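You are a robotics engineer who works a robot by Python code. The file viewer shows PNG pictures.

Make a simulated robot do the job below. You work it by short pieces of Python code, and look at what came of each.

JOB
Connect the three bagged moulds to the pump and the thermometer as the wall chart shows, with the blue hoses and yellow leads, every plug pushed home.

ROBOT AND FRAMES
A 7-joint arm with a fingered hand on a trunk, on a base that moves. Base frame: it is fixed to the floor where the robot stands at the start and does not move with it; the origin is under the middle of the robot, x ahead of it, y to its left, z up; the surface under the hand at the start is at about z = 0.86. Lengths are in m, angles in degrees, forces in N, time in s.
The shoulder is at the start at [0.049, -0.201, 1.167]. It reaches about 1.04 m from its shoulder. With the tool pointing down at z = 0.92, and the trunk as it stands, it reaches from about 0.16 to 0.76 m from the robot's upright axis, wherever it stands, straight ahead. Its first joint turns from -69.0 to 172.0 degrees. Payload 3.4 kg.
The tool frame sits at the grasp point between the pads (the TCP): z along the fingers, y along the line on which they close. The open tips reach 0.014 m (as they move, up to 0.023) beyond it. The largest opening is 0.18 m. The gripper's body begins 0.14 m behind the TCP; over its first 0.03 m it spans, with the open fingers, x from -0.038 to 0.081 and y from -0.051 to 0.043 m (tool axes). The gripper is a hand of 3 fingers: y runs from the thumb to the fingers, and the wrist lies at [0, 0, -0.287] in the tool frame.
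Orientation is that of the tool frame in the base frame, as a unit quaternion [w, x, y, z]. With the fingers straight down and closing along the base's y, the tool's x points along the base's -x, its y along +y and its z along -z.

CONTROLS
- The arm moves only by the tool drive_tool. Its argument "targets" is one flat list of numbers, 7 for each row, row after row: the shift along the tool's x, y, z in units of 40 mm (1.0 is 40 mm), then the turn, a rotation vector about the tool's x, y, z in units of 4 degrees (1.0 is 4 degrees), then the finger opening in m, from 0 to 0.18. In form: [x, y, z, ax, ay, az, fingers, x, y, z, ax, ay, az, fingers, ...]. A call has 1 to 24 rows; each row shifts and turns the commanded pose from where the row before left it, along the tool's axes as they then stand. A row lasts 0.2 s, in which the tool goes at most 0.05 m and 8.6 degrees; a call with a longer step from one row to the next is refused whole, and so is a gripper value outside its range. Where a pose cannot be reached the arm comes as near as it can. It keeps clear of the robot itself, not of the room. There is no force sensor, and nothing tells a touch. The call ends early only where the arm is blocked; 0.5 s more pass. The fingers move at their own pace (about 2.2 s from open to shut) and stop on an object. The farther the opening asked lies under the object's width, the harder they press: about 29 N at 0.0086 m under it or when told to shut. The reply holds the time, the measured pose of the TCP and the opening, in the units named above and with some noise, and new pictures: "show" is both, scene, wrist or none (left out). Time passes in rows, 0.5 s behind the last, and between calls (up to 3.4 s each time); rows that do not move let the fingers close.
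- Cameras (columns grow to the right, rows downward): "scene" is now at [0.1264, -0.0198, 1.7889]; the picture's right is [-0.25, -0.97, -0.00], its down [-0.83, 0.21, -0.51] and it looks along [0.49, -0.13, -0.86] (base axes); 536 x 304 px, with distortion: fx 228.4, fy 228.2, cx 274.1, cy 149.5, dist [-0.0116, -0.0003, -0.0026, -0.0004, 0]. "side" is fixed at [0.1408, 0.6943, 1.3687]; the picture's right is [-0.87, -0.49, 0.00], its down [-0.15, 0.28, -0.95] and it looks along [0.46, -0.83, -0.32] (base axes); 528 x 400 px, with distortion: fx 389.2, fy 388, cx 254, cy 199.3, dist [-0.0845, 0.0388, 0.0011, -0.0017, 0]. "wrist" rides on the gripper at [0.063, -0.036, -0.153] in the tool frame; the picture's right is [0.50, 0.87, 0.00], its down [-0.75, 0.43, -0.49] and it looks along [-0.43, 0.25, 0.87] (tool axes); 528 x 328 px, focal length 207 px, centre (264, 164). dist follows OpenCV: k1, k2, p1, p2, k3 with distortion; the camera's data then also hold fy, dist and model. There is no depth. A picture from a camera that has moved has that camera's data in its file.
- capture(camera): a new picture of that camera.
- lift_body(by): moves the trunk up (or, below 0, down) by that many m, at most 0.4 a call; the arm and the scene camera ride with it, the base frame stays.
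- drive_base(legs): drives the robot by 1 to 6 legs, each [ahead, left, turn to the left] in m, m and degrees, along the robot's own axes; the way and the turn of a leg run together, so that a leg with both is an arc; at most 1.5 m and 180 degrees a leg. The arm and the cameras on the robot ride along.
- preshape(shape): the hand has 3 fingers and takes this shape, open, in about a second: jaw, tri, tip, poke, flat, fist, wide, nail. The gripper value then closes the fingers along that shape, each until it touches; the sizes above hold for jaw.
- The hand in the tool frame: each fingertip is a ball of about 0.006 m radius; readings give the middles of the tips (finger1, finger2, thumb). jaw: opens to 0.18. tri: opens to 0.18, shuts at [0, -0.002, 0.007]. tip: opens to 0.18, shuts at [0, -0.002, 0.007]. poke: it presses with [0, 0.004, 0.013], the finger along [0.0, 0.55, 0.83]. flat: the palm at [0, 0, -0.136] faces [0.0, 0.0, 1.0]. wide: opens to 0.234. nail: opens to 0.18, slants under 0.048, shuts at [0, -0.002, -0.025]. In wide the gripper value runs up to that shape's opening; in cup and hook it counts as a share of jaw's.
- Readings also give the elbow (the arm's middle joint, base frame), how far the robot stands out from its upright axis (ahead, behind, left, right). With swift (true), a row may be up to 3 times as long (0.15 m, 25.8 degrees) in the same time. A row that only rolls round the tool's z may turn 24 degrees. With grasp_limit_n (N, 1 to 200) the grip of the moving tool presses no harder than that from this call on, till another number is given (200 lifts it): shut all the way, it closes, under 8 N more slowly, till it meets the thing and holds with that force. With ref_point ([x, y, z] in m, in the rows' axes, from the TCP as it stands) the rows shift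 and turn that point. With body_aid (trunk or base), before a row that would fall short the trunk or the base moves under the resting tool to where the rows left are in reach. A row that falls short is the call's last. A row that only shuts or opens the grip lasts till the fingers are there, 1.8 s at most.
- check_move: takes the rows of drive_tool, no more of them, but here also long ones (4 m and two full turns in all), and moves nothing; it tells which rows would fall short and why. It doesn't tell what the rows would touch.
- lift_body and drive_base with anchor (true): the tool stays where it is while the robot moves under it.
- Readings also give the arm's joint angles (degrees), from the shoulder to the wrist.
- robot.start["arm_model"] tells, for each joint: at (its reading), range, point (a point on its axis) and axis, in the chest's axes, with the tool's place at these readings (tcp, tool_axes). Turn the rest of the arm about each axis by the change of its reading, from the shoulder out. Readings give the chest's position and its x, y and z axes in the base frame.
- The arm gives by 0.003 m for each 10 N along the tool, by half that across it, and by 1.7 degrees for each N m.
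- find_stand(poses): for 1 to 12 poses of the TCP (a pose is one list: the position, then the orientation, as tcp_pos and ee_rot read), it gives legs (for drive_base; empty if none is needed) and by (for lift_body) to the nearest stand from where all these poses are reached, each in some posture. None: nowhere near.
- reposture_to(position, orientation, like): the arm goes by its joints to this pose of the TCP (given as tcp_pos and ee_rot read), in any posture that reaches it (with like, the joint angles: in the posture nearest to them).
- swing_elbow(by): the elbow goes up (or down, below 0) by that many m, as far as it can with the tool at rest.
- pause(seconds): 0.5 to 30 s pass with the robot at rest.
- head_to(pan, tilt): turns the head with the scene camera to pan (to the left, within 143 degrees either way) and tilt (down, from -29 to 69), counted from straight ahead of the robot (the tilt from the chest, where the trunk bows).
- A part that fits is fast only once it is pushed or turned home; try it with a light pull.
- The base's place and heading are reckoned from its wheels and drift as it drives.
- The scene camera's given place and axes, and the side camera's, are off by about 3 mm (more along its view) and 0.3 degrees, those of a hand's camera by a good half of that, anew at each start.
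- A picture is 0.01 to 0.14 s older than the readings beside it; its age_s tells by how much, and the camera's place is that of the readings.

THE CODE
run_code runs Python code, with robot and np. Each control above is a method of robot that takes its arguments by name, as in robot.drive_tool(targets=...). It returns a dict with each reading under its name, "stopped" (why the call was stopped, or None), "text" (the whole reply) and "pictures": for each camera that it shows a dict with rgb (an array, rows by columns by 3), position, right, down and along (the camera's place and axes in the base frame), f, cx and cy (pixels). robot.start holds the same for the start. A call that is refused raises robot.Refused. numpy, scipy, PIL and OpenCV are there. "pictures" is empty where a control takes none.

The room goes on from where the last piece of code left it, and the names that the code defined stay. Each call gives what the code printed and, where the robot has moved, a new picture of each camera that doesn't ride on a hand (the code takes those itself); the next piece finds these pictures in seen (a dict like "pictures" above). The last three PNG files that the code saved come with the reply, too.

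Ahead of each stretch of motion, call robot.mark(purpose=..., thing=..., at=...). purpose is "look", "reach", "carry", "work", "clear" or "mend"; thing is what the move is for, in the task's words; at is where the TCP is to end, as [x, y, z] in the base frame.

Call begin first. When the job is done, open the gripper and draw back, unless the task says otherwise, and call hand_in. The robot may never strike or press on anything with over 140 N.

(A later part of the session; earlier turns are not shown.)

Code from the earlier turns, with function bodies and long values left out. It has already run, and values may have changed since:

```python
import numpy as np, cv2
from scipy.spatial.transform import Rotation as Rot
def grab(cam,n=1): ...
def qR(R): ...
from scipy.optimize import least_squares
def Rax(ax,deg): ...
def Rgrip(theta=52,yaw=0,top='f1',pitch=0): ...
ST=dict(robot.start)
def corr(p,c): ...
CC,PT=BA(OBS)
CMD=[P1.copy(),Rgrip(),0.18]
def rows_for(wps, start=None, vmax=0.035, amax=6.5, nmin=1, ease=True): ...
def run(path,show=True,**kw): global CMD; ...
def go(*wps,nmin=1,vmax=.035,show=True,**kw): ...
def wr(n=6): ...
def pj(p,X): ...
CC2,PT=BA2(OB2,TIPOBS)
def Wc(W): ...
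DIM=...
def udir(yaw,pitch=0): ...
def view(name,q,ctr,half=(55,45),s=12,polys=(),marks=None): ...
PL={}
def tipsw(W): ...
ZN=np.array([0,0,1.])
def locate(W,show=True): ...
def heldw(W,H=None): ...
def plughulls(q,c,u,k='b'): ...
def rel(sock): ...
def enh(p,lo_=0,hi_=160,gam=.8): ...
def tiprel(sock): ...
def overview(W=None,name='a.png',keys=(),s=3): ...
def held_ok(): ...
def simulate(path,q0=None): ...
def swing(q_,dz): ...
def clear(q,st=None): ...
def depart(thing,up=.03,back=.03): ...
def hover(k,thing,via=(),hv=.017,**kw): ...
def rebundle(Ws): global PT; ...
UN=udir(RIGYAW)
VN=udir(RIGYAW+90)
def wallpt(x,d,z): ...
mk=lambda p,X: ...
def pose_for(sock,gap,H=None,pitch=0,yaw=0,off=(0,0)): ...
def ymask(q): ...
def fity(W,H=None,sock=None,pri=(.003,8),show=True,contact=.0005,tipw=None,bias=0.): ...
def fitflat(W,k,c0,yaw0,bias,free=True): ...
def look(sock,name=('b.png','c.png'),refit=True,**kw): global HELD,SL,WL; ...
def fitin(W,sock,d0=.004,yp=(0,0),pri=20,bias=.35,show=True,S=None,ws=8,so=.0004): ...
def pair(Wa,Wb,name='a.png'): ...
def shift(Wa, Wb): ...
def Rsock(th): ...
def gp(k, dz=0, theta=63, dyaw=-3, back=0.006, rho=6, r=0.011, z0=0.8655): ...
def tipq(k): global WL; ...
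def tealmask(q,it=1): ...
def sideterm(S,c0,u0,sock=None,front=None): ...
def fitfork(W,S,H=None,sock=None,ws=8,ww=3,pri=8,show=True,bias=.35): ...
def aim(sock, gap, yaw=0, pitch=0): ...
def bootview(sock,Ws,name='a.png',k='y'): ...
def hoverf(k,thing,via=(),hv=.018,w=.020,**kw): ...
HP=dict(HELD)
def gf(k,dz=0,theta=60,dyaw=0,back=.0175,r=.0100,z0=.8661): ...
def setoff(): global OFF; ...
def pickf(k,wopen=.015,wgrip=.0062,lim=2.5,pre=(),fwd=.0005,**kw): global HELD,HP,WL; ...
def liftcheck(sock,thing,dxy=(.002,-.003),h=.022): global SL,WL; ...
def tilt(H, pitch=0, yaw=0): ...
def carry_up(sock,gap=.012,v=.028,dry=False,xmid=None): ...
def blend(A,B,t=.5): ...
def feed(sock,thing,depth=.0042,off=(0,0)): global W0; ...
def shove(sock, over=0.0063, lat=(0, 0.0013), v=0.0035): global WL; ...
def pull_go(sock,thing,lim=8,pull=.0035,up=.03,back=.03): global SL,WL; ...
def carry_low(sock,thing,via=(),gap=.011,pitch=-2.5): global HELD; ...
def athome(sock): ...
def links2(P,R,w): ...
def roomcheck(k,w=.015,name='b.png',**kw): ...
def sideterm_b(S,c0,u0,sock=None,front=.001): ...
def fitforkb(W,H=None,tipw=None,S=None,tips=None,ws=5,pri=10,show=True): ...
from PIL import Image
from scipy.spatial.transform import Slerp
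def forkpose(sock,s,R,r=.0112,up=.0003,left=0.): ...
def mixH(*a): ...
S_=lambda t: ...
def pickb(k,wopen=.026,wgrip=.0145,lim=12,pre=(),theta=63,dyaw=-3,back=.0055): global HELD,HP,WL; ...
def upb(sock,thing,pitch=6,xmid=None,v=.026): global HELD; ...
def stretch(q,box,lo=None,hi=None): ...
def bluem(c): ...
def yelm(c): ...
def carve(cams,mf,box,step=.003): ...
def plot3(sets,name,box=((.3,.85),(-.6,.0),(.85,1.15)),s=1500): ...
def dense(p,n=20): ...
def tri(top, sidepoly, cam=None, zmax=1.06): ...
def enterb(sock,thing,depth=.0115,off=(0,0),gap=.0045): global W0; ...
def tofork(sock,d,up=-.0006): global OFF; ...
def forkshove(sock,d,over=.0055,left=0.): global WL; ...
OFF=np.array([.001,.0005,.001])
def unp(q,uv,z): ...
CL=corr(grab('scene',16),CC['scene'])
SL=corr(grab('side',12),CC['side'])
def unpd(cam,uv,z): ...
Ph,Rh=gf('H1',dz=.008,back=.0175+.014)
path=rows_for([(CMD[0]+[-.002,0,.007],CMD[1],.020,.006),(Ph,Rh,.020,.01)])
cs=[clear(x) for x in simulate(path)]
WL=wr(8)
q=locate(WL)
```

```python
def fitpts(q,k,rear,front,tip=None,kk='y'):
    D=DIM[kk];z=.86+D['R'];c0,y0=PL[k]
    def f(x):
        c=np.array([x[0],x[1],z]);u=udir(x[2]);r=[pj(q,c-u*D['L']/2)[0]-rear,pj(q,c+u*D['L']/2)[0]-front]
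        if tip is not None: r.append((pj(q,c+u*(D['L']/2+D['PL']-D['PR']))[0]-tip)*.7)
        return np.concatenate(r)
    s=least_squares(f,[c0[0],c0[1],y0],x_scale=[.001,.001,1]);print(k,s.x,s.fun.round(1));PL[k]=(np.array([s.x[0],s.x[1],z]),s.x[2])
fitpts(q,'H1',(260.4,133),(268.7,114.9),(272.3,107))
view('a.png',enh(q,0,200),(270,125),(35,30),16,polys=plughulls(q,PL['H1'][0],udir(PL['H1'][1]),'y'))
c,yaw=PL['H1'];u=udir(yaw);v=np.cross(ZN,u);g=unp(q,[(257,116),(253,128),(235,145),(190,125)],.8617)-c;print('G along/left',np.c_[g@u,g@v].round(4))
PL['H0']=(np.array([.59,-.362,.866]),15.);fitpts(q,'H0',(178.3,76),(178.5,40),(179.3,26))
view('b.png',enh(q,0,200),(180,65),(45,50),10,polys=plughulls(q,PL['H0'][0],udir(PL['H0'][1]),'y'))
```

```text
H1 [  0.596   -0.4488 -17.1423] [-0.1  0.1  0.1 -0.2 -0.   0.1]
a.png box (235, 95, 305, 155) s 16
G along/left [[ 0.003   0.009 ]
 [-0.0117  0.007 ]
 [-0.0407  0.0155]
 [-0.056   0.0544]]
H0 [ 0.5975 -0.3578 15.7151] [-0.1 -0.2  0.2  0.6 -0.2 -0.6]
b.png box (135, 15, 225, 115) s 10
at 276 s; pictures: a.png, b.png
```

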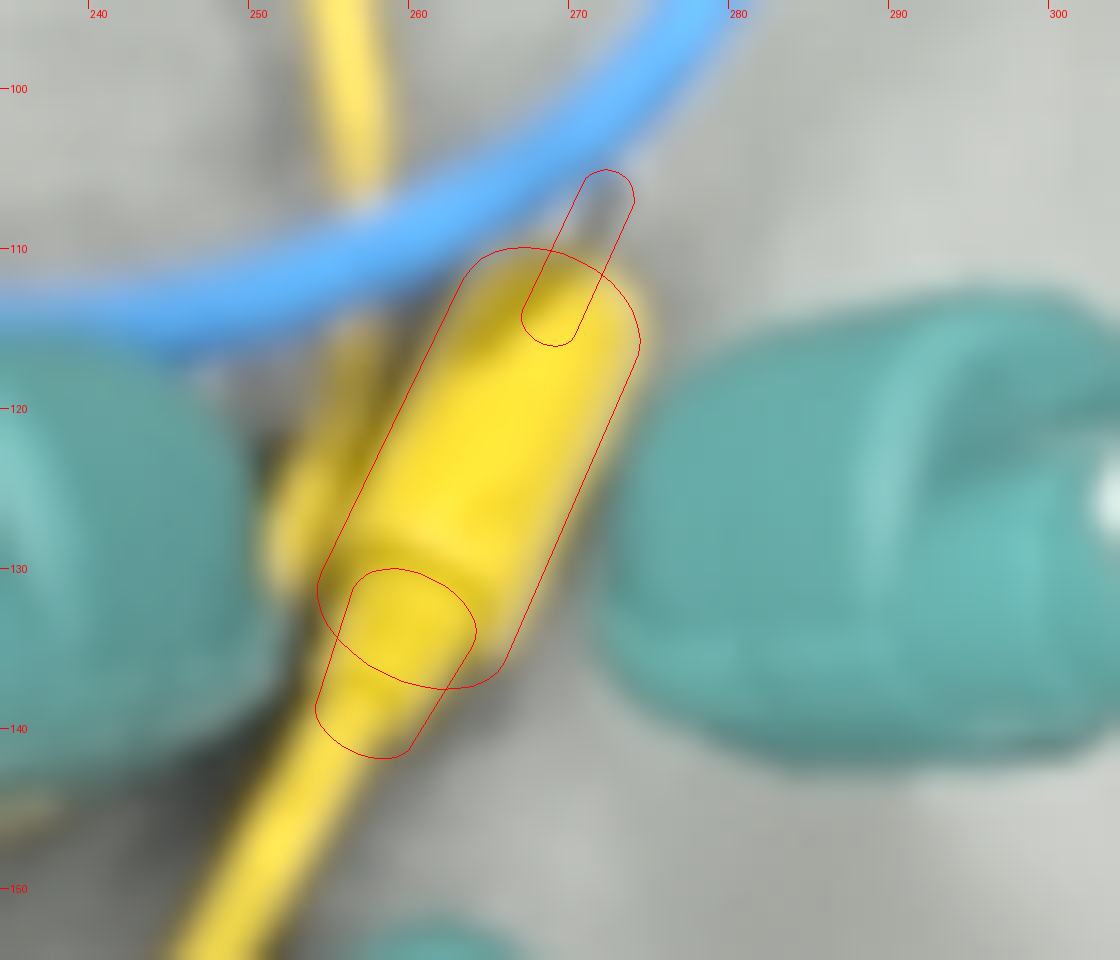

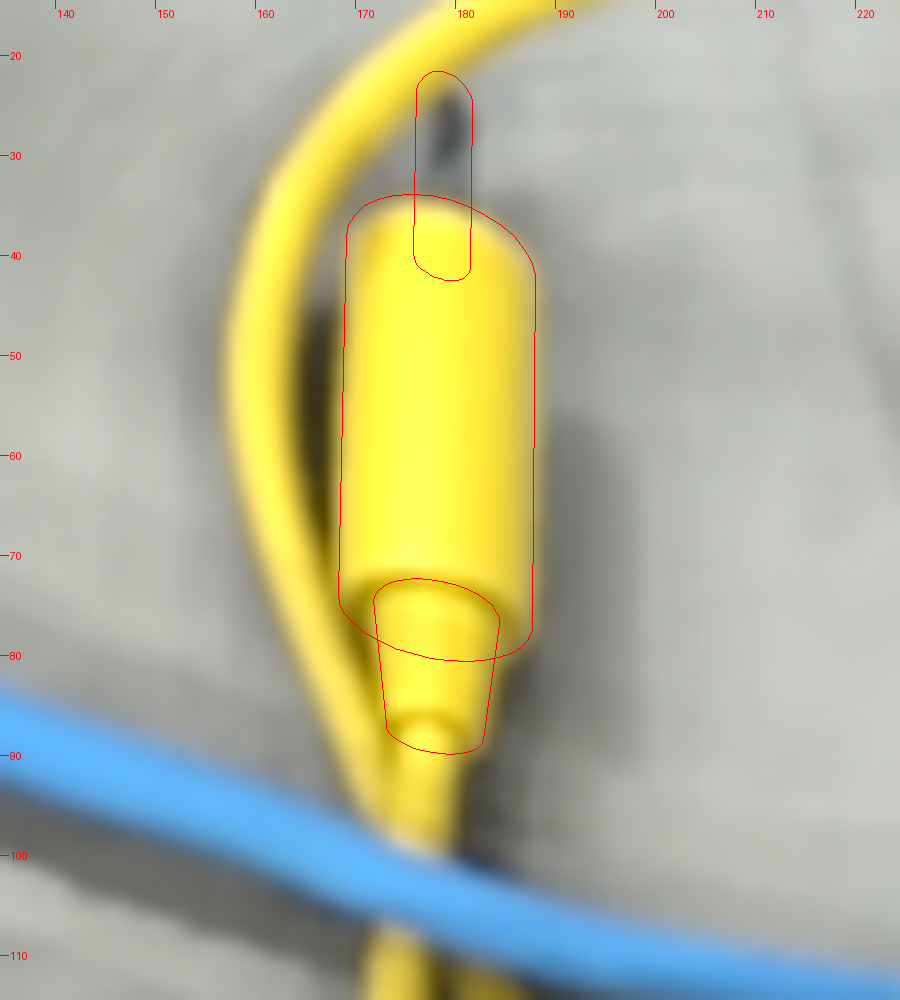

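```python
setoff();P1,R1=gf('H1',dz=.0046,back=.0195,dyaw=0);v=np.cross(ZN,udir(-17))
PL['H1']=(PL['H1'][0]-v*.004,-9.);R2=Rgrip(60,-11)
P2=P1-v*.0105+(R1-R2)@np.array([-.0043,-.0025,.007])
run(rows_for([(P1+v*.001,R1,.015,.007),(P2,R2,.015,.005),(P2+v*.002,R2,.015,.004)]),grasp_limit_n=2.5)
tipq('H1');q=Wc(WL);view('a.png',enh(q,0,200),(266,133),(35,30),16)
```

```text
OFF [ 0.5327 -0.0873  0.4774]
t 278.8 stop None tcp [0.572, -0.4496, 0.8783] err mm [1.1 0.8 0.2] deg [0.  0.2 0.1] w 0.0139 
   q [-15.1, 31.8, -4.3, 104.6, -7.9, -32.8, 103.7] elb [-0.0338, -0.3987, 1.0425] tips [[0.0121, 0.0072, 0.0074], [-0.0121, 0.0073, 0.0065], [0.0002, -0.0146, 0.0064]]
fit-cmd mm [0.8 0.4 0.3] deg [0.06 0.13 0.08]
along [ -9.8 -21.5 -20.9] left [ -1.7 -13.5  11.6] z [886.8 869.2 869. ]
a.png box (225, 100, 305, 170) s 12
a.png box (231, 103, 301, 163) s 16
at 279 s; pictures: scene, side, a.png
```

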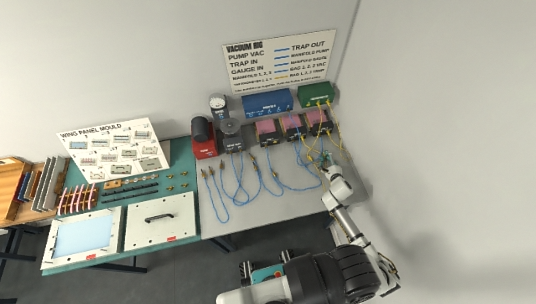

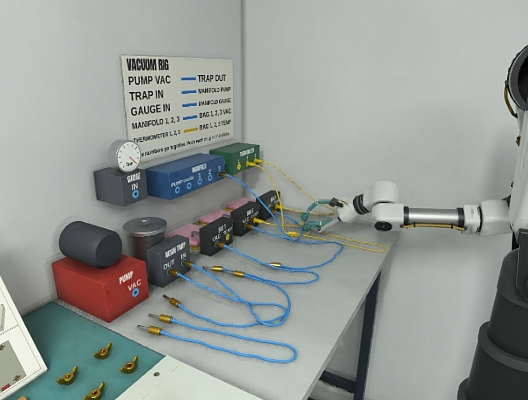

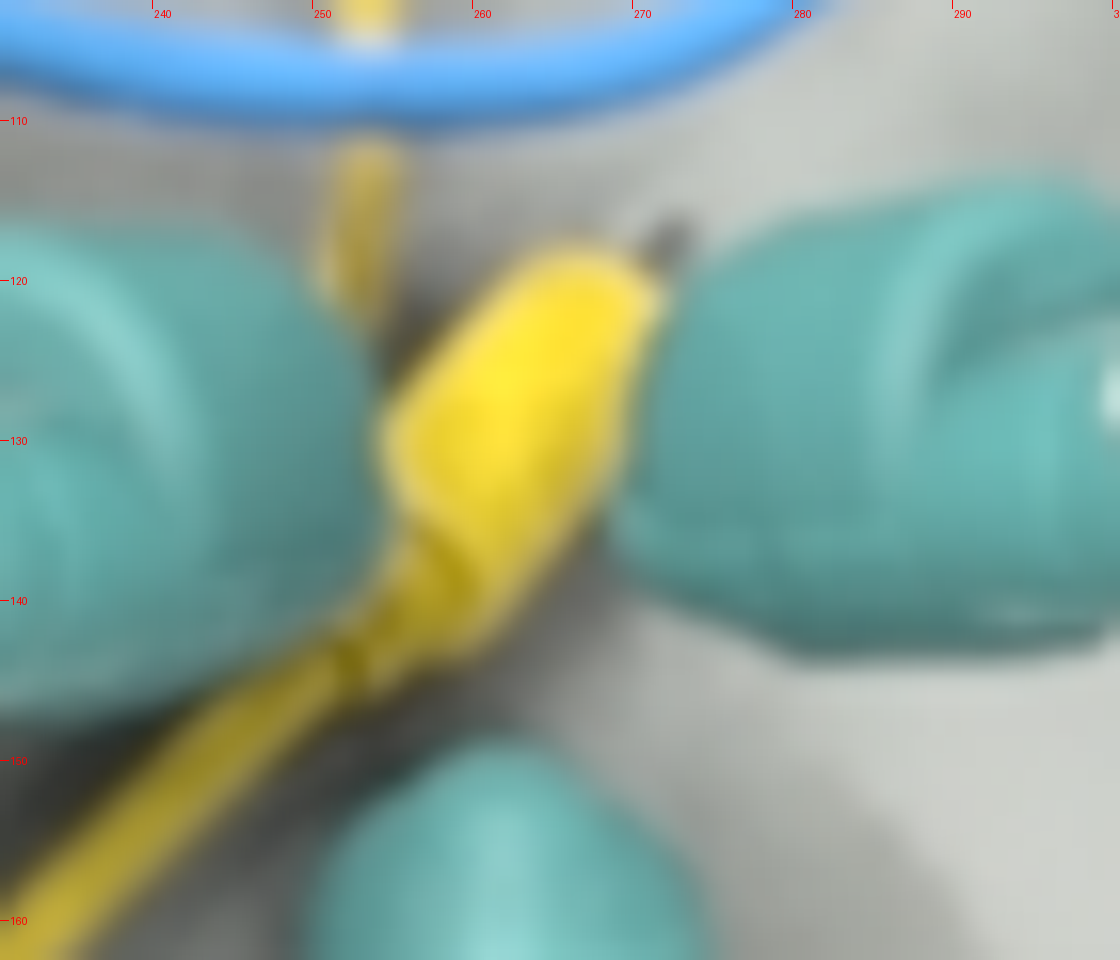

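```python
fitpts(q,'H1',(256.7,138.8),(266.4,123.3),(272.3,117.4))
c,yaw=PL['H1'];u=udir(yaw);v=np.cross(ZN,u);g=unp(q,[(253.3,113),(252.5,121)],.8617)-c;print('G along/left',np.c_[g@u,g@v].round(4))
view('b.png',enh(q,0,200),(266,133),(35,30),16,polys=plughulls(q,c,u,'y'))
setoff();print(gf('H1')[0]-CMD[0])
if abs(yaw+11)<5:
    robot.mark(purpose='reach',thing='yellow lead plug for THERMOMETER 1',at=gf('H1')[0].tolist());print(pickf('H1',wopen=.0135))
```

```text
H1 [ 0.5957 -0.4525 -9.1455] [-1.   0.5  1.2 -0.2  0.1 -0.6]
G along/left [[0.0083 0.016 ]
 [0.0014 0.0115]]
b.png box (231, 103, 301, 163) s 16
OFF [0.8912 0.6191 0.3795]
[ 0.0031  0.0006 -0.0045]
t 280.0 stop None tcp [0.5733, -0.4488, 0.8768] err mm [-0.7  1.   2.2] deg [ 0.1  0.2 -0.2] w 0.0134 
   q [-15.1, 33.1, -4.8, 104.0, -6.3, -31.2, 103.2] elb [-0.0315, -0.4121, 1.0476] tips [[0.0121, 0.0072, 0.0074], [-0.0121, 0.0073, 0.0065], [0.0002, -0.0127, 0.0069]]
t 281.1 stop None tcp [0.5738, -0.4487, 0.8751] err mm [-0.2  1.1  1.5] deg [ 0.2  0.2 -0. ] w 0.0105 
   q [-15.0, 32.9, -4.9, 103.7, -6.4, -31.1, 103.1] elb [-0.0322, -0.4081, 1.05] tips [[0.0063, 0.0035, 0.0063], [-0.0082, 0.0056, 0.0059], [-0.0001, -0.0092, 0.0062]]
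fit-cmd mm [0.4 1.4 2.2] deg [ 0.24  0.19 -0.08]
along [-12.6 -18.8 -18.7] left [ 0.8 -8.2  8.7] z [878.8 869.  868.6]
a.png box (225, 100, 305, 170) s 12
held c [ 2.   2.  24.1] [0.437 0.251 0.864] hand z 0.8757603554084205
True
at 281 s; pictures: scene, side, b.png, a.png
```

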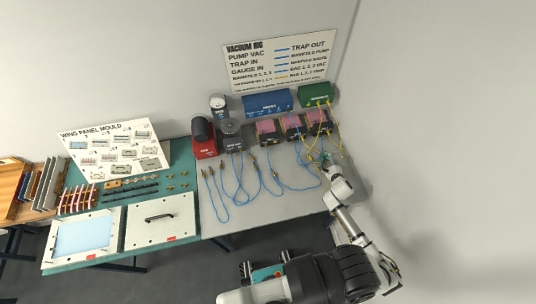

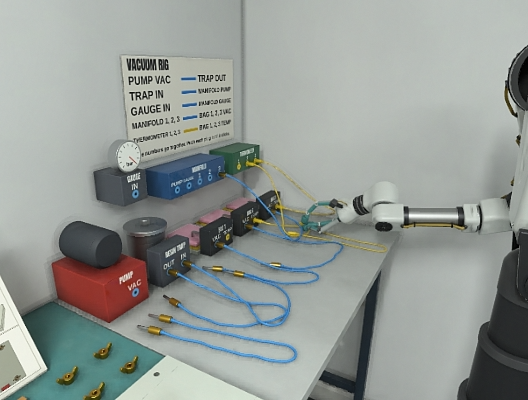

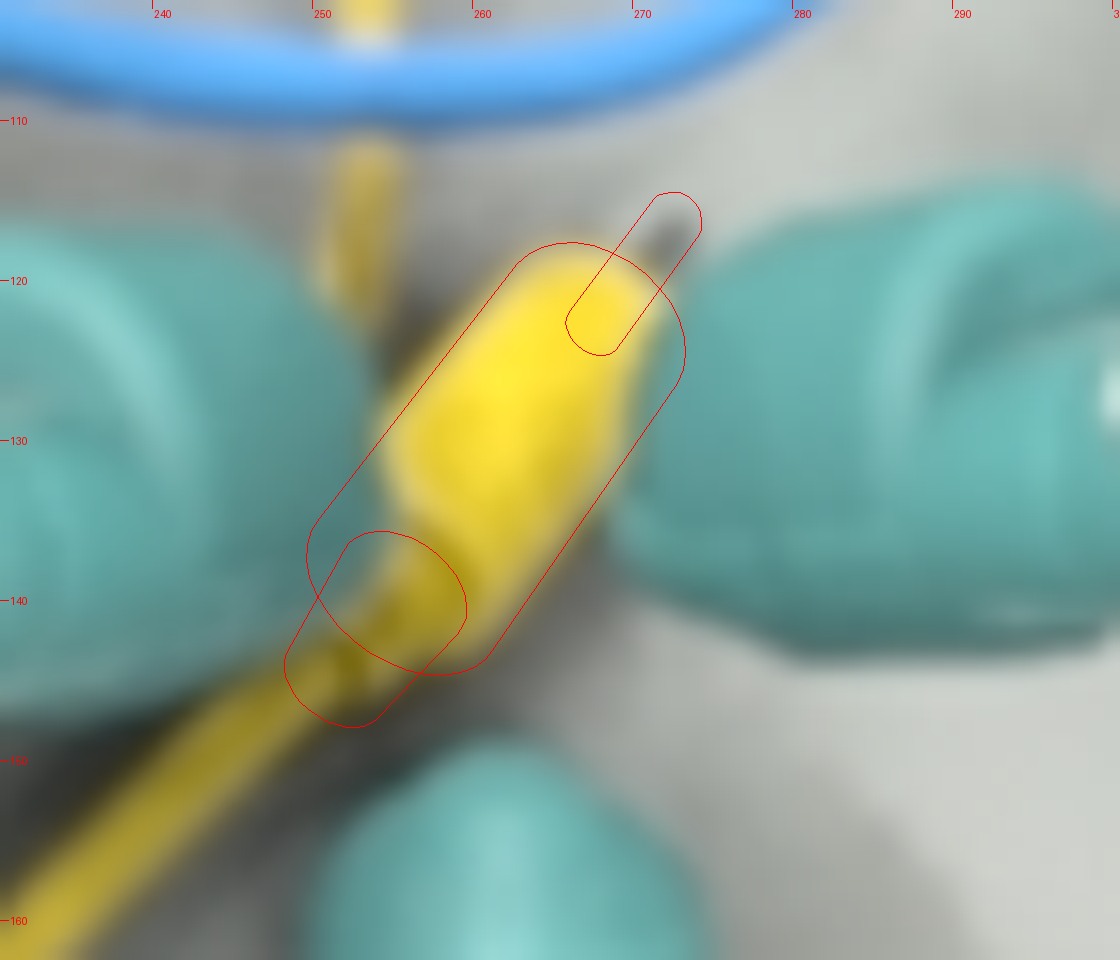

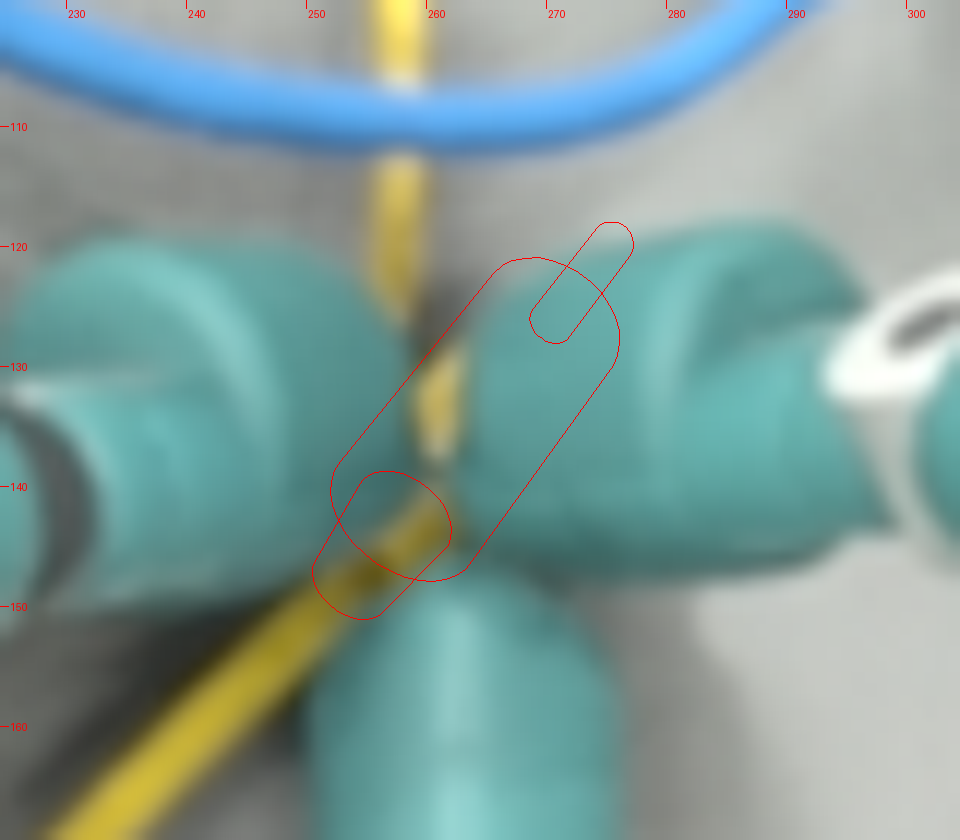

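```python
liftcheck('t1','yellow lead plug for THERMOMETER 1',dxy=(-.012,0));SL=corr(grab('side',12),CC['side']);cw,uw=heldw(WL)
view('b.png',SL,pj(SL,cw)[0],(22,15),26,polys=plughulls(SL,cw,uw,'y')[:2]);print(ST['fingertips'])
```

```text
t 283.0 stop None tcp [0.5621, -0.4492, 0.8963] err mm [0.1 0.6 0.7] deg [ 0.2  0.3 -0.1] w 0.0078 
   q [-17.5, 34.6, -3.5, 108.4, -5.2, -33.7, 103.4] elb [-0.0436, -0.4183, 1.0573] tips [[0.0056, 0.0028, 0.0058], [-0.0081, 0.0046, 0.0072], [-0.0001, -0.0092, 0.0062]]
fit-cmd mm [ 0.7 -0.1  0.4] deg [ 0.13  0.18 -0.07]
a.png box (225, 98, 305, 168) s 14
b.png box (282, 204, 326, 234) s 26
[[0.0056, 0.0028, 0.0058], [-0.0081, 0.0046, 0.0072], [-0.0001, -0.0092, 0.0062]]
at 283 s; pictures: scene, side, a.png, b.png
```

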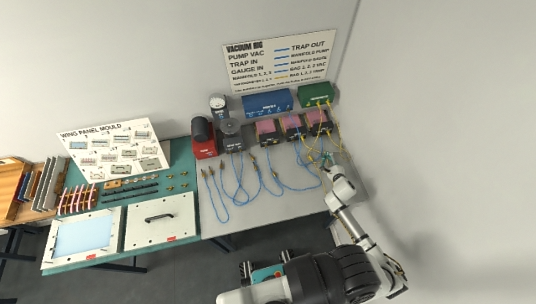

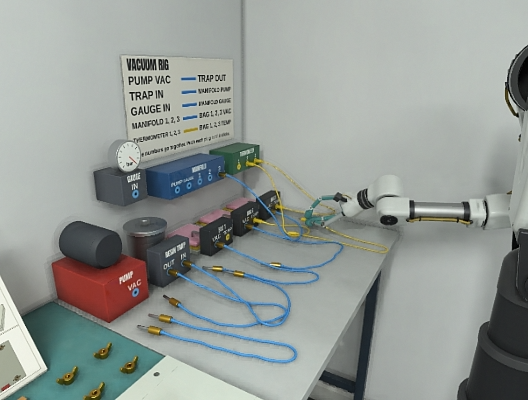

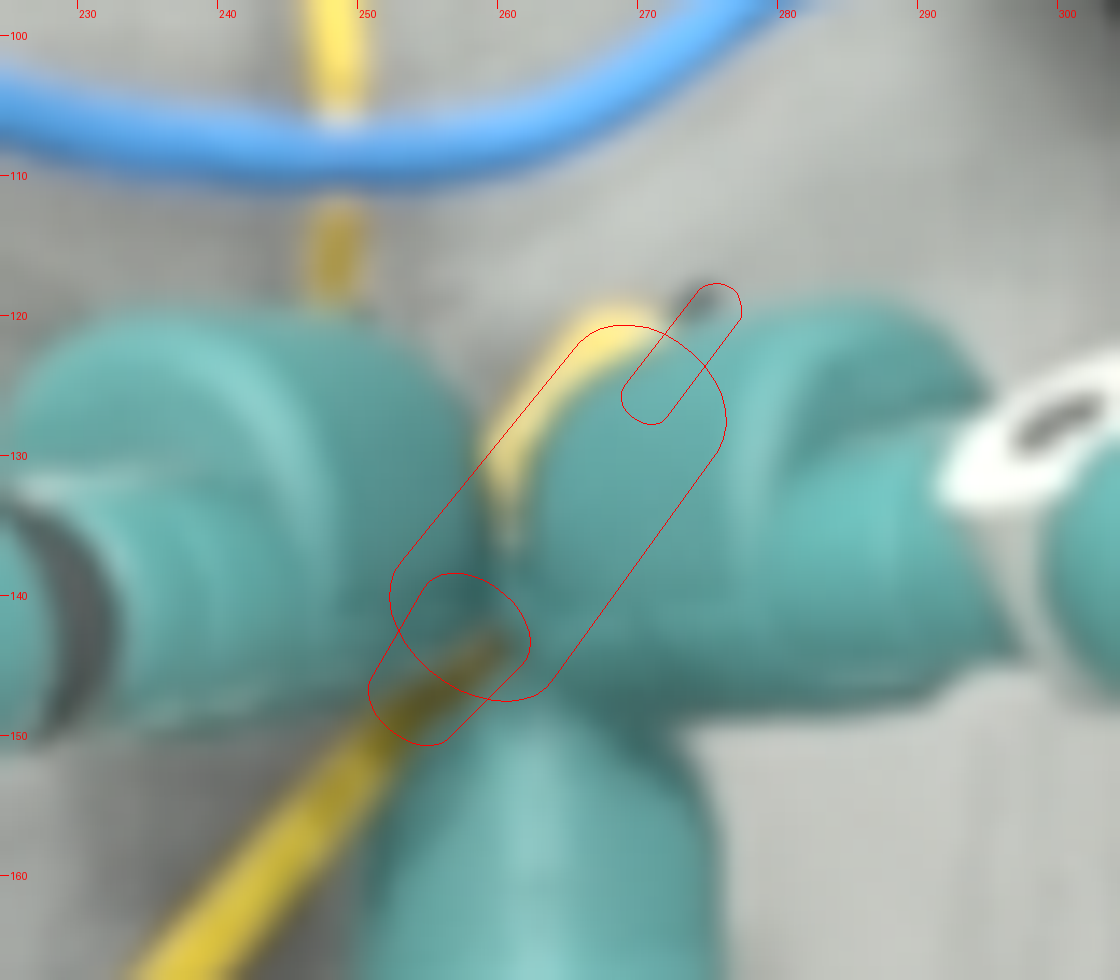

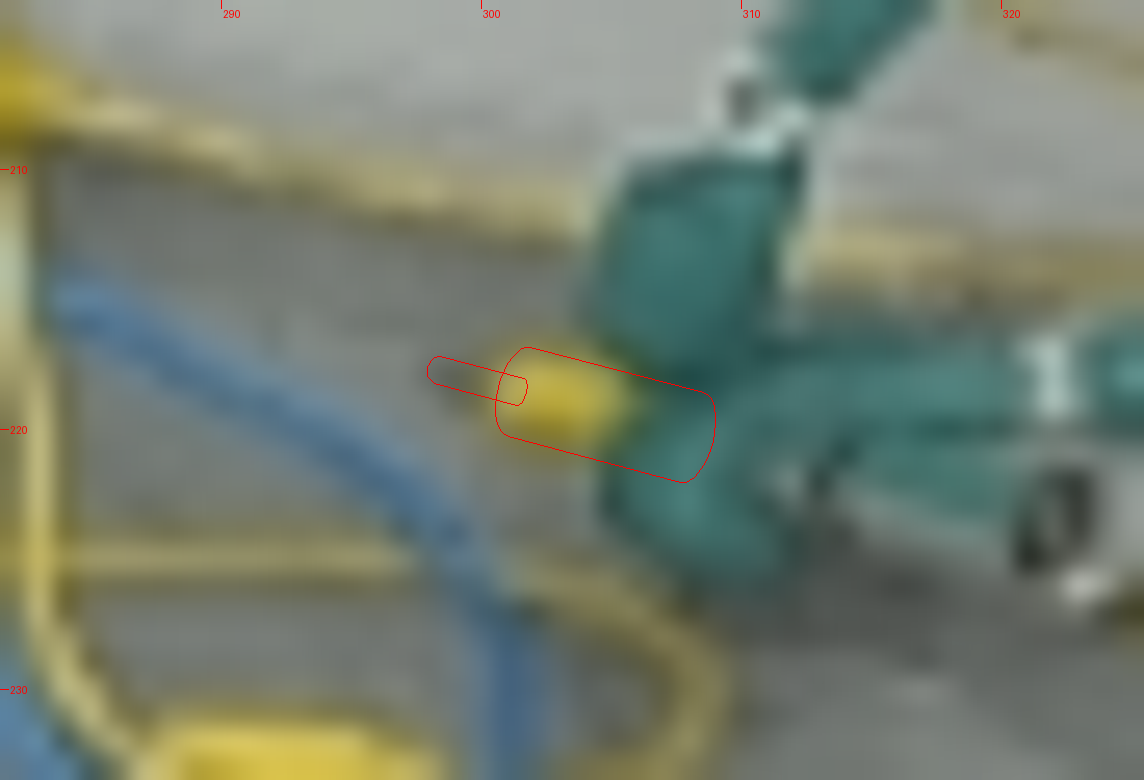

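```python
Hl=fitfork(WL,SL,HP,'t1',pri=4,tipw=np.array([274.3,119.0]));HELD=tilt(Hl,pitch=3);H1=dict(HELD)
if carry_up('t1',xmid=.565,v=.026):
    look('t1',refit=False);view('a.png',enh(Wc(WL),0,200),(273,121),(18,15),26)
```

```text
dx [-0.3  1.3  0.7] [ 0.7 -0.9] tip sd [0.56 0.41 0.61] tool c [ 2.9  0.8 23.7] [0.43  0.233 0.872] tips along [-14.  -18.2 -18.9] dist [11.6  8.7  7.6]
14 rows {'low': 0.268, 'ymin': -0.538, 'elbow': array([ 0.16, -0.47,  1.12]), 'q': array([ 25.,  45., -25., 100.,  22., -52.,  94.])} min y -0.569 max j7 104.0
path [[0.563, -0.448, 0.908], [0.572, -0.441, 0.956], [0.594, -0.433, 0.999], [0.63, -0.424, 1.032], [0.676, -0.416, 1.05], [0.724, -0.408, 1.058], [0.75, -0.407, 1.061]]
at 283 s; pictures: none, as the robot has not moved
```

```python
def uppath(sock,xmid,yaw_mid,gap=.012,v=.026,ymid=None):
    Pp,Rp=pose_for(sock,gap);Pp=Pp-OFF*[0,.7,.7];P0,R0,w=CMD
    sl=Slerp([0,1],Rot.from_matrix([R0,Rp]));Pa=Pp-UN*.022-ZN*.002;ctrl=np.array([xmid,P0[1]*.55+Pa[1]*.45 if ymid is None else ymid,Pa[2]-.01])
    wps=[((1-t)**2*P0+2*t*(1-t)*ctrl+t*t*Pa,Rax('z',yaw_mid*np.sin(np.pi*t))@sl([t]).as_matrix()[0],w,v) for t in np.linspace(0,1,9)[1:]]+[(Pp,Rp,w,.011)]
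    path=rows_for(wps);return path,[clear(x) for x in simulate(path)]
for ym,yy in ((0,None),(-6,None),(-10,None),(-6,-.40)):
    path,cs=uppath('t1',.565,ym,ymid=yy);print(ym,[c['ymin'] for c in cs],cs[-1]['q'])
```

```text
0 [-0.499, -0.514, -0.528, -0.541, -0.552, -0.56, -0.565, -0.566, -0.563, -0.558, -0.55, -0.544, -0.54, -0.537] [ 25.  45. -25. 100.  22. -52.  94.]
-6 [-0.495, -0.501, -0.508, -0.515, -0.522, -0.528, -0.533, -0.538, -0.54, -0.54, -0.537, -0.534, -0.53, -0.528] [ 24.  43. -22. 100.  22. -53.  91.]
-10 [-0.492, -0.493, -0.494, -0.496, -0.5, -0.505, -0.511, -0.517, -0.523, -0.526, -0.528, -0.526, -0.523, -0.521] [ 24.  41. -20. 100.  22. -54.  89.]
-6 [-0.493, -0.497, -0.501, -0.506, -0.511, -0.517, -0.523, -0.528, -0.532, -0.533, -0.533, -0.531, -0.527, -0.525] [ 24.  42. -21. 100.  22. -54.  90.]
at 283 s; pictures: none, as the robot has not moved
```

```python
path,cs=uppath('t1',.565,-8);print(min(c['ymin'] for c in cs))
run(path);look('t1',refit=False);view('a.png',enh(Wc(WL),0,200),(273,121),(18,15),26)
```

```text
-0.533
t 286.4 stop None tcp [0.7557, -0.4077, 1.0624] err mm [ 0.2 -0.5  0.8] deg [0.  0.2 0.1] w 0.0078 
   q [24.0, 42.3, -21.0, 100.2, 21.8, -54.0, 90.3] elb [0.164, -0.4517, 1.1141] tips [[0.0056, 0.0028, 0.0058], [-0.0071, 0.005, 0.0074], [0.0, -0.0082, 0.0065]]
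rings {'t1': (0.0, 0.0, 1.03)}
fit-cmd mm [ 0.6 -0.3  0.6] deg [0.   0.06 0.07]
tip-socket mm: along -11.4 left -0.7 up 0.3 | yaw 0.1 pitch -0.1
b.png box (228, 98, 308, 168) s 14
c.png box (220, 148, 276, 184) s 20
a.png box (255, 106, 291, 136) s 26
at 287 s; pictures: scene, side, b.png, c.png, a.png
```

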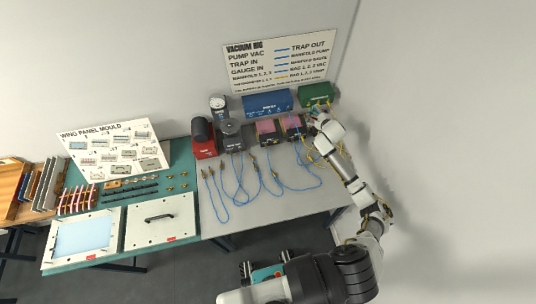

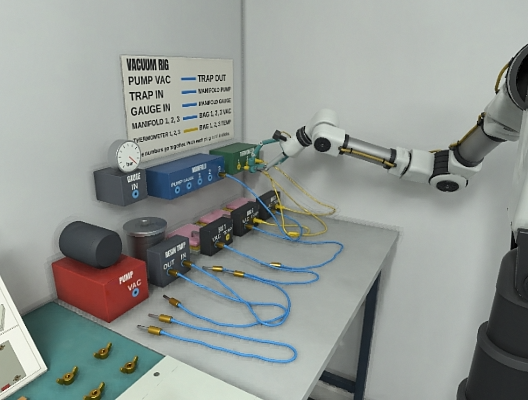

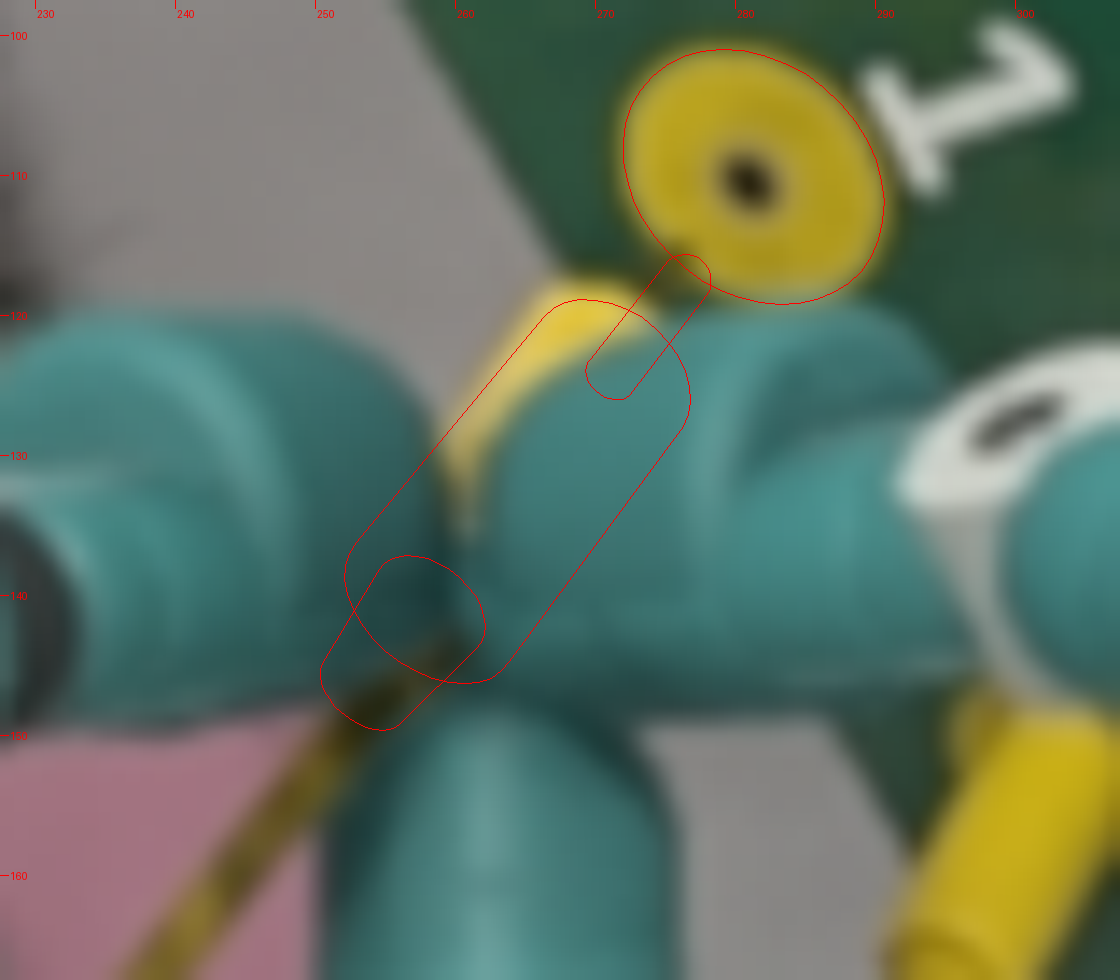

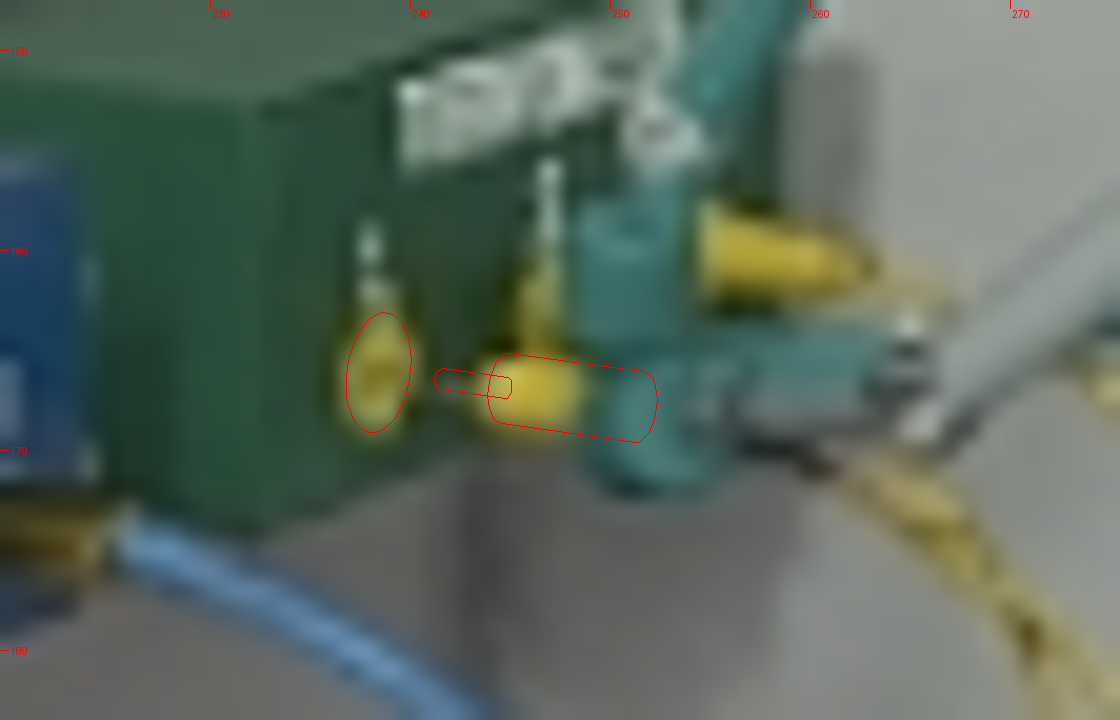

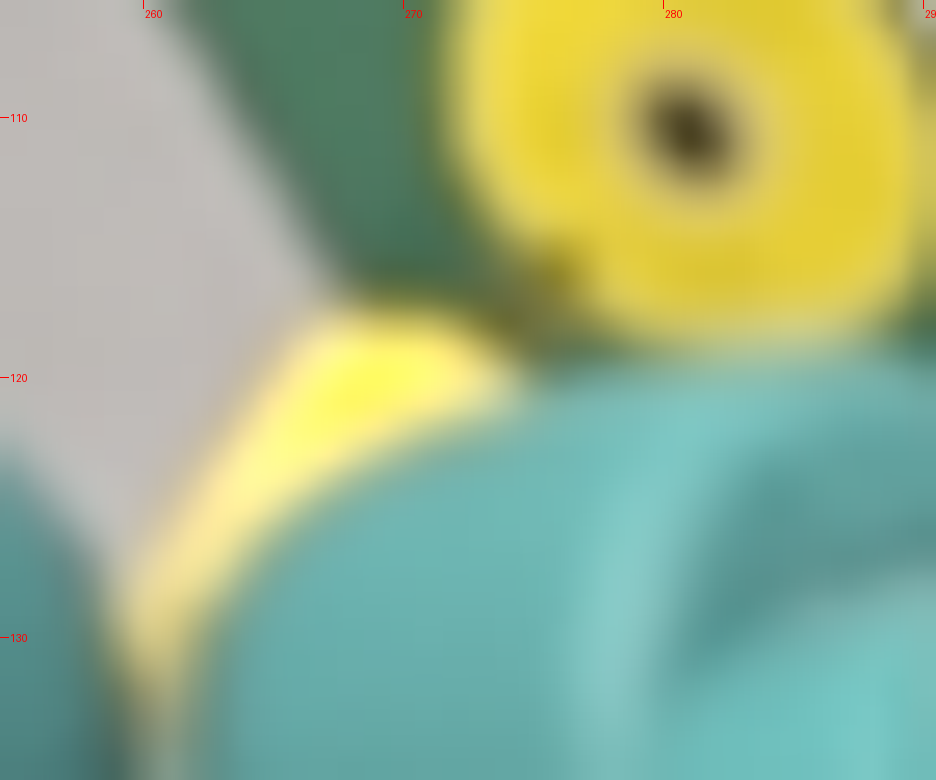

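```python
Ha=fitfork(WL,SL,H1,'t1',pri=3,ws=0,tipw=np.array([275.8,116.2]));HELD=Ha;rel('t1')
Hb=fitfork(WL,SL,H1,'t1',pri=3,ws=5,tipw=np.array([275.8,116.2]));HELD=Hb;rel('t1')
HELD=mixH((.6,Ha),(.4,Hb));d=rel('t1')
if abs(d@VN)<.003 and abs(d[2])<.003: feed('t1','yellow lead plug for THERMOMETER 1')
```

```text
dx [ 0.9  0.4 -0.1] [ 1.5 -0.2] tip sd [1.18 0.66 1.2 ] tool c [ 4.4  0.6 24. ] [0.478 0.231 0.847] tips along [-14.3 -18.5 -19. ] dist [11.5  9.1  6.6]
tip-socket mm: along -10.5 left 0.9 up 0.0 | yaw 1.5 pitch -0.3
dx [-0.4  0.6  0.5] [1.9 0.7] tip sd [0.71 0.47 0.77] tool c [ 4.6  0.4 22.5] [0.493 0.232 0.838] tips along [-12.9 -17.3 -17.6] dist [10.9  9.2  6.2]
tip-socket mm: along -11.7 left 1.4 up 1.3 | yaw 1.9 pitch 0.6
tip-socket mm: along -11.0 left 1.1 up 0.5 | yaw 1.7 pitch 0.1
t 288.4 stop None tcp [0.7694, -0.409, 1.0612] err mm [-1.3 -0.4  0.2] deg [-0.1  0.1  0.1] w 0.0079 
   q [26.4, 41.2, -21.9, 97.3, 22.2, -53.5, 89.1] elb [0.1791, -0.4469, 1.1132] tips [[0.0056, 0.0028, 0.0058], [-0.0075, 0.0051, 0.0074], [0.0, -0.0082, 0.0065]]
fit-cmd mm [-0.7 -0.3  0.4] deg [-0.01  0.09  0.04]
tip-socket mm: along 2.8 left -0.0 up -0.2 | yaw 1.7 pitch 0.0
b.png box (228, 98, 308, 168) s 14
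c.png box (220, 148, 276, 184) s 20
tips (along,left,up) mm
 [[-37.6  -2.   11. ]
 [-41.8 -10.5   1.5]
 [-42.4   4.8   1.8]]
at 288 s; pictures: scene, side, b.png, c.png, a.png
```

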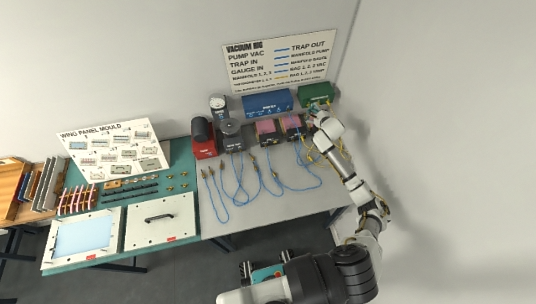

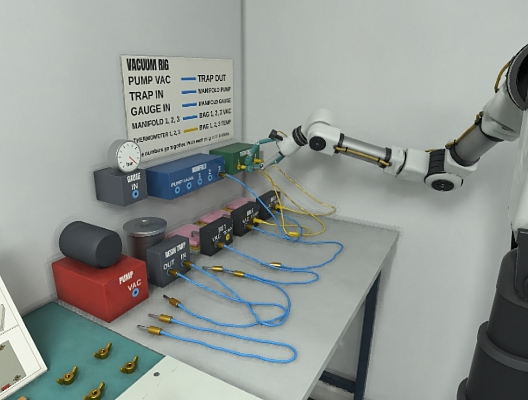

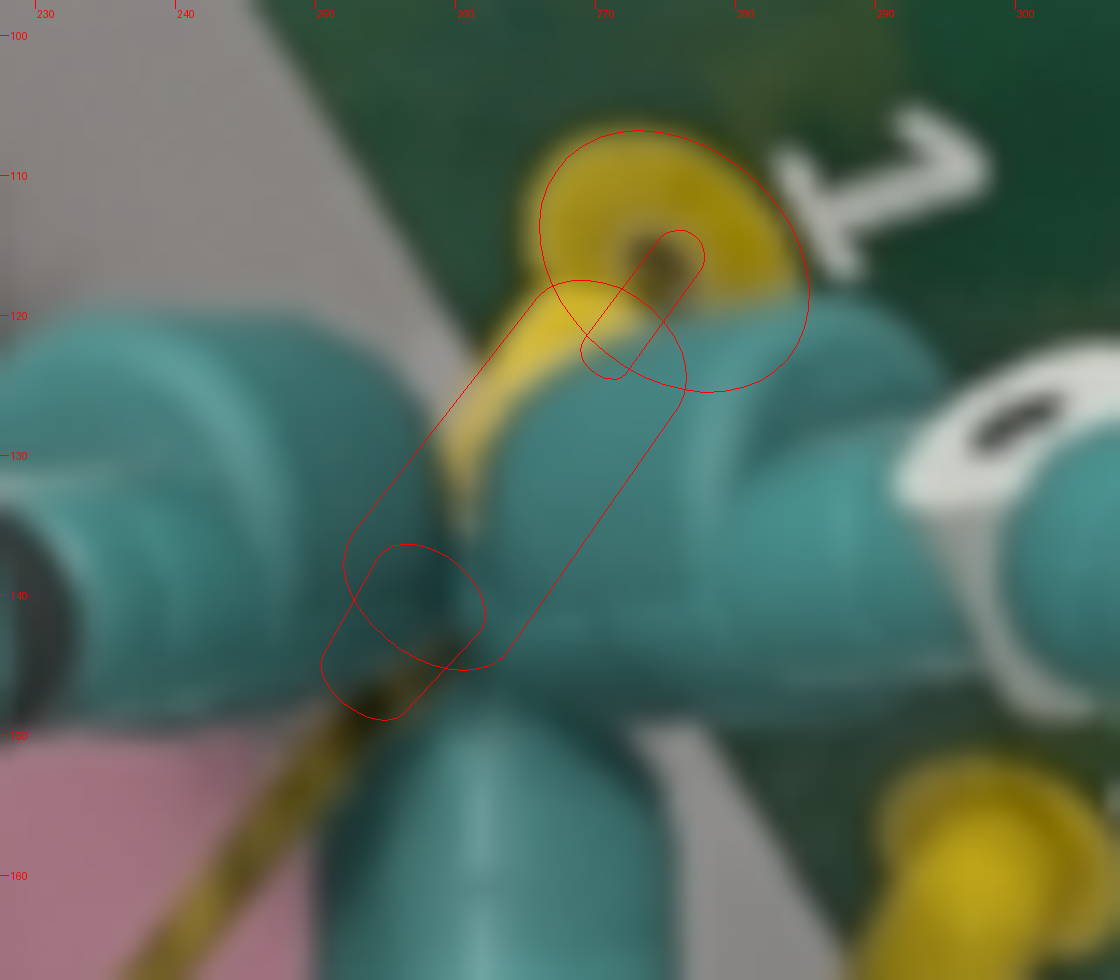

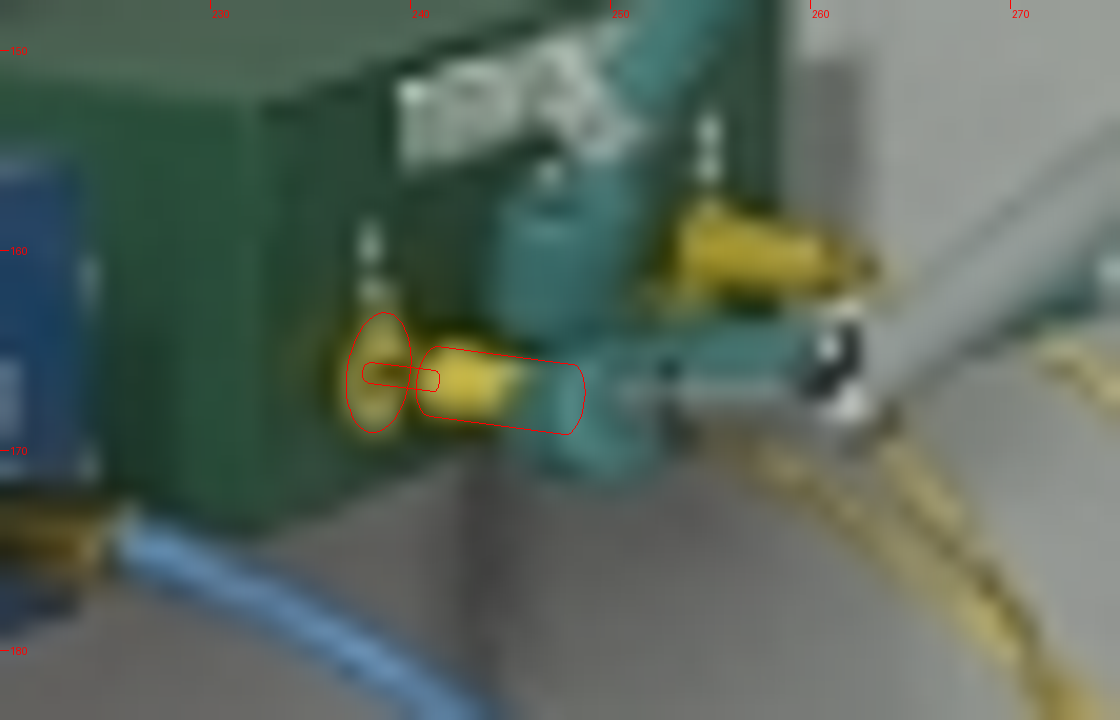

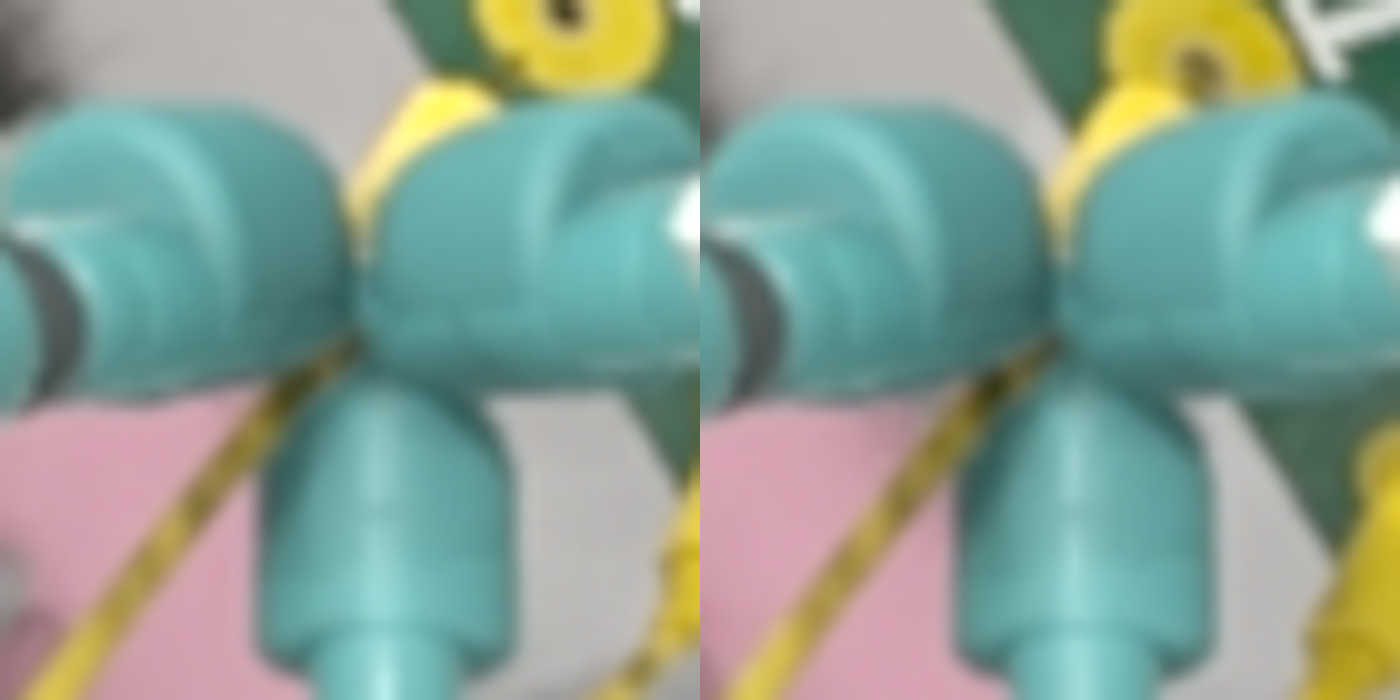

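```python
def shove(sock,over=.0063,lat=(0,.0008),v=.0035,clip=.002):
    global WL
    k=HELD['k'];t=(tipsw(WL)[1:]-PT[sock]).mean(0);adv=-(DIM[k]['L']+.0015)-t@UN+over
    dl=np.clip(lat[0]-t@VN,-clip,clip)*.7;dz=np.clip(lat[1]-t[2],-.0015,.001)*.7
    go((CMD[0]+UN*adv*.4+VN*dl+ZN*dz,CMD[1],CMD[2],v),(CMD[0]+UN*adv+VN*dl+ZN*dz,CMD[1],CMD[2],v))
    WL=wr(8);locate(WL);tiprel(sock);print('advance %.1f, arm gives %.1f'%(adv*1e3,-(WL['fit'][0]-CMD[0])@UN*1e3));bootview(sock,[WL],k=k)
shove('t1',lat=(0,.0006))
if athome('t1'): b=pull_go('t1','yellow lead plug for THERMOMETER 1',lim=6,pull=.0045)
```

```text
t 290.6 stop None tcp [0.7915, -0.4082, 1.0604] err mm [-0.1 -0.6  0.1] deg [ 0.  0. -0.] w 0.0068 
   q [30.1, 40.0, -24.2, 92.8, 22.7, -52.2, 88.3] elb [0.1972, -0.4371, 1.1195] tips [[0.0058, 0.0031, 0.0052], [-0.0074, 0.0051, 0.0073], [0.0002, -0.0077, 0.0073]]
fit-cmd mm [-0.  -0.3  0.6] deg [0.01 0.04 0.04]
tips (along,left,up) mm
 [[-16.3  -0.8  11. ]
 [-20.2  -9.1   1.1]
 [-19.9   5.8   1.3]]
advance 20.9, arm gives 0.0
t.png box (228, 121, 278, 171) s 14
at 291 s; pictures: scene, side, t.png, a.png
```

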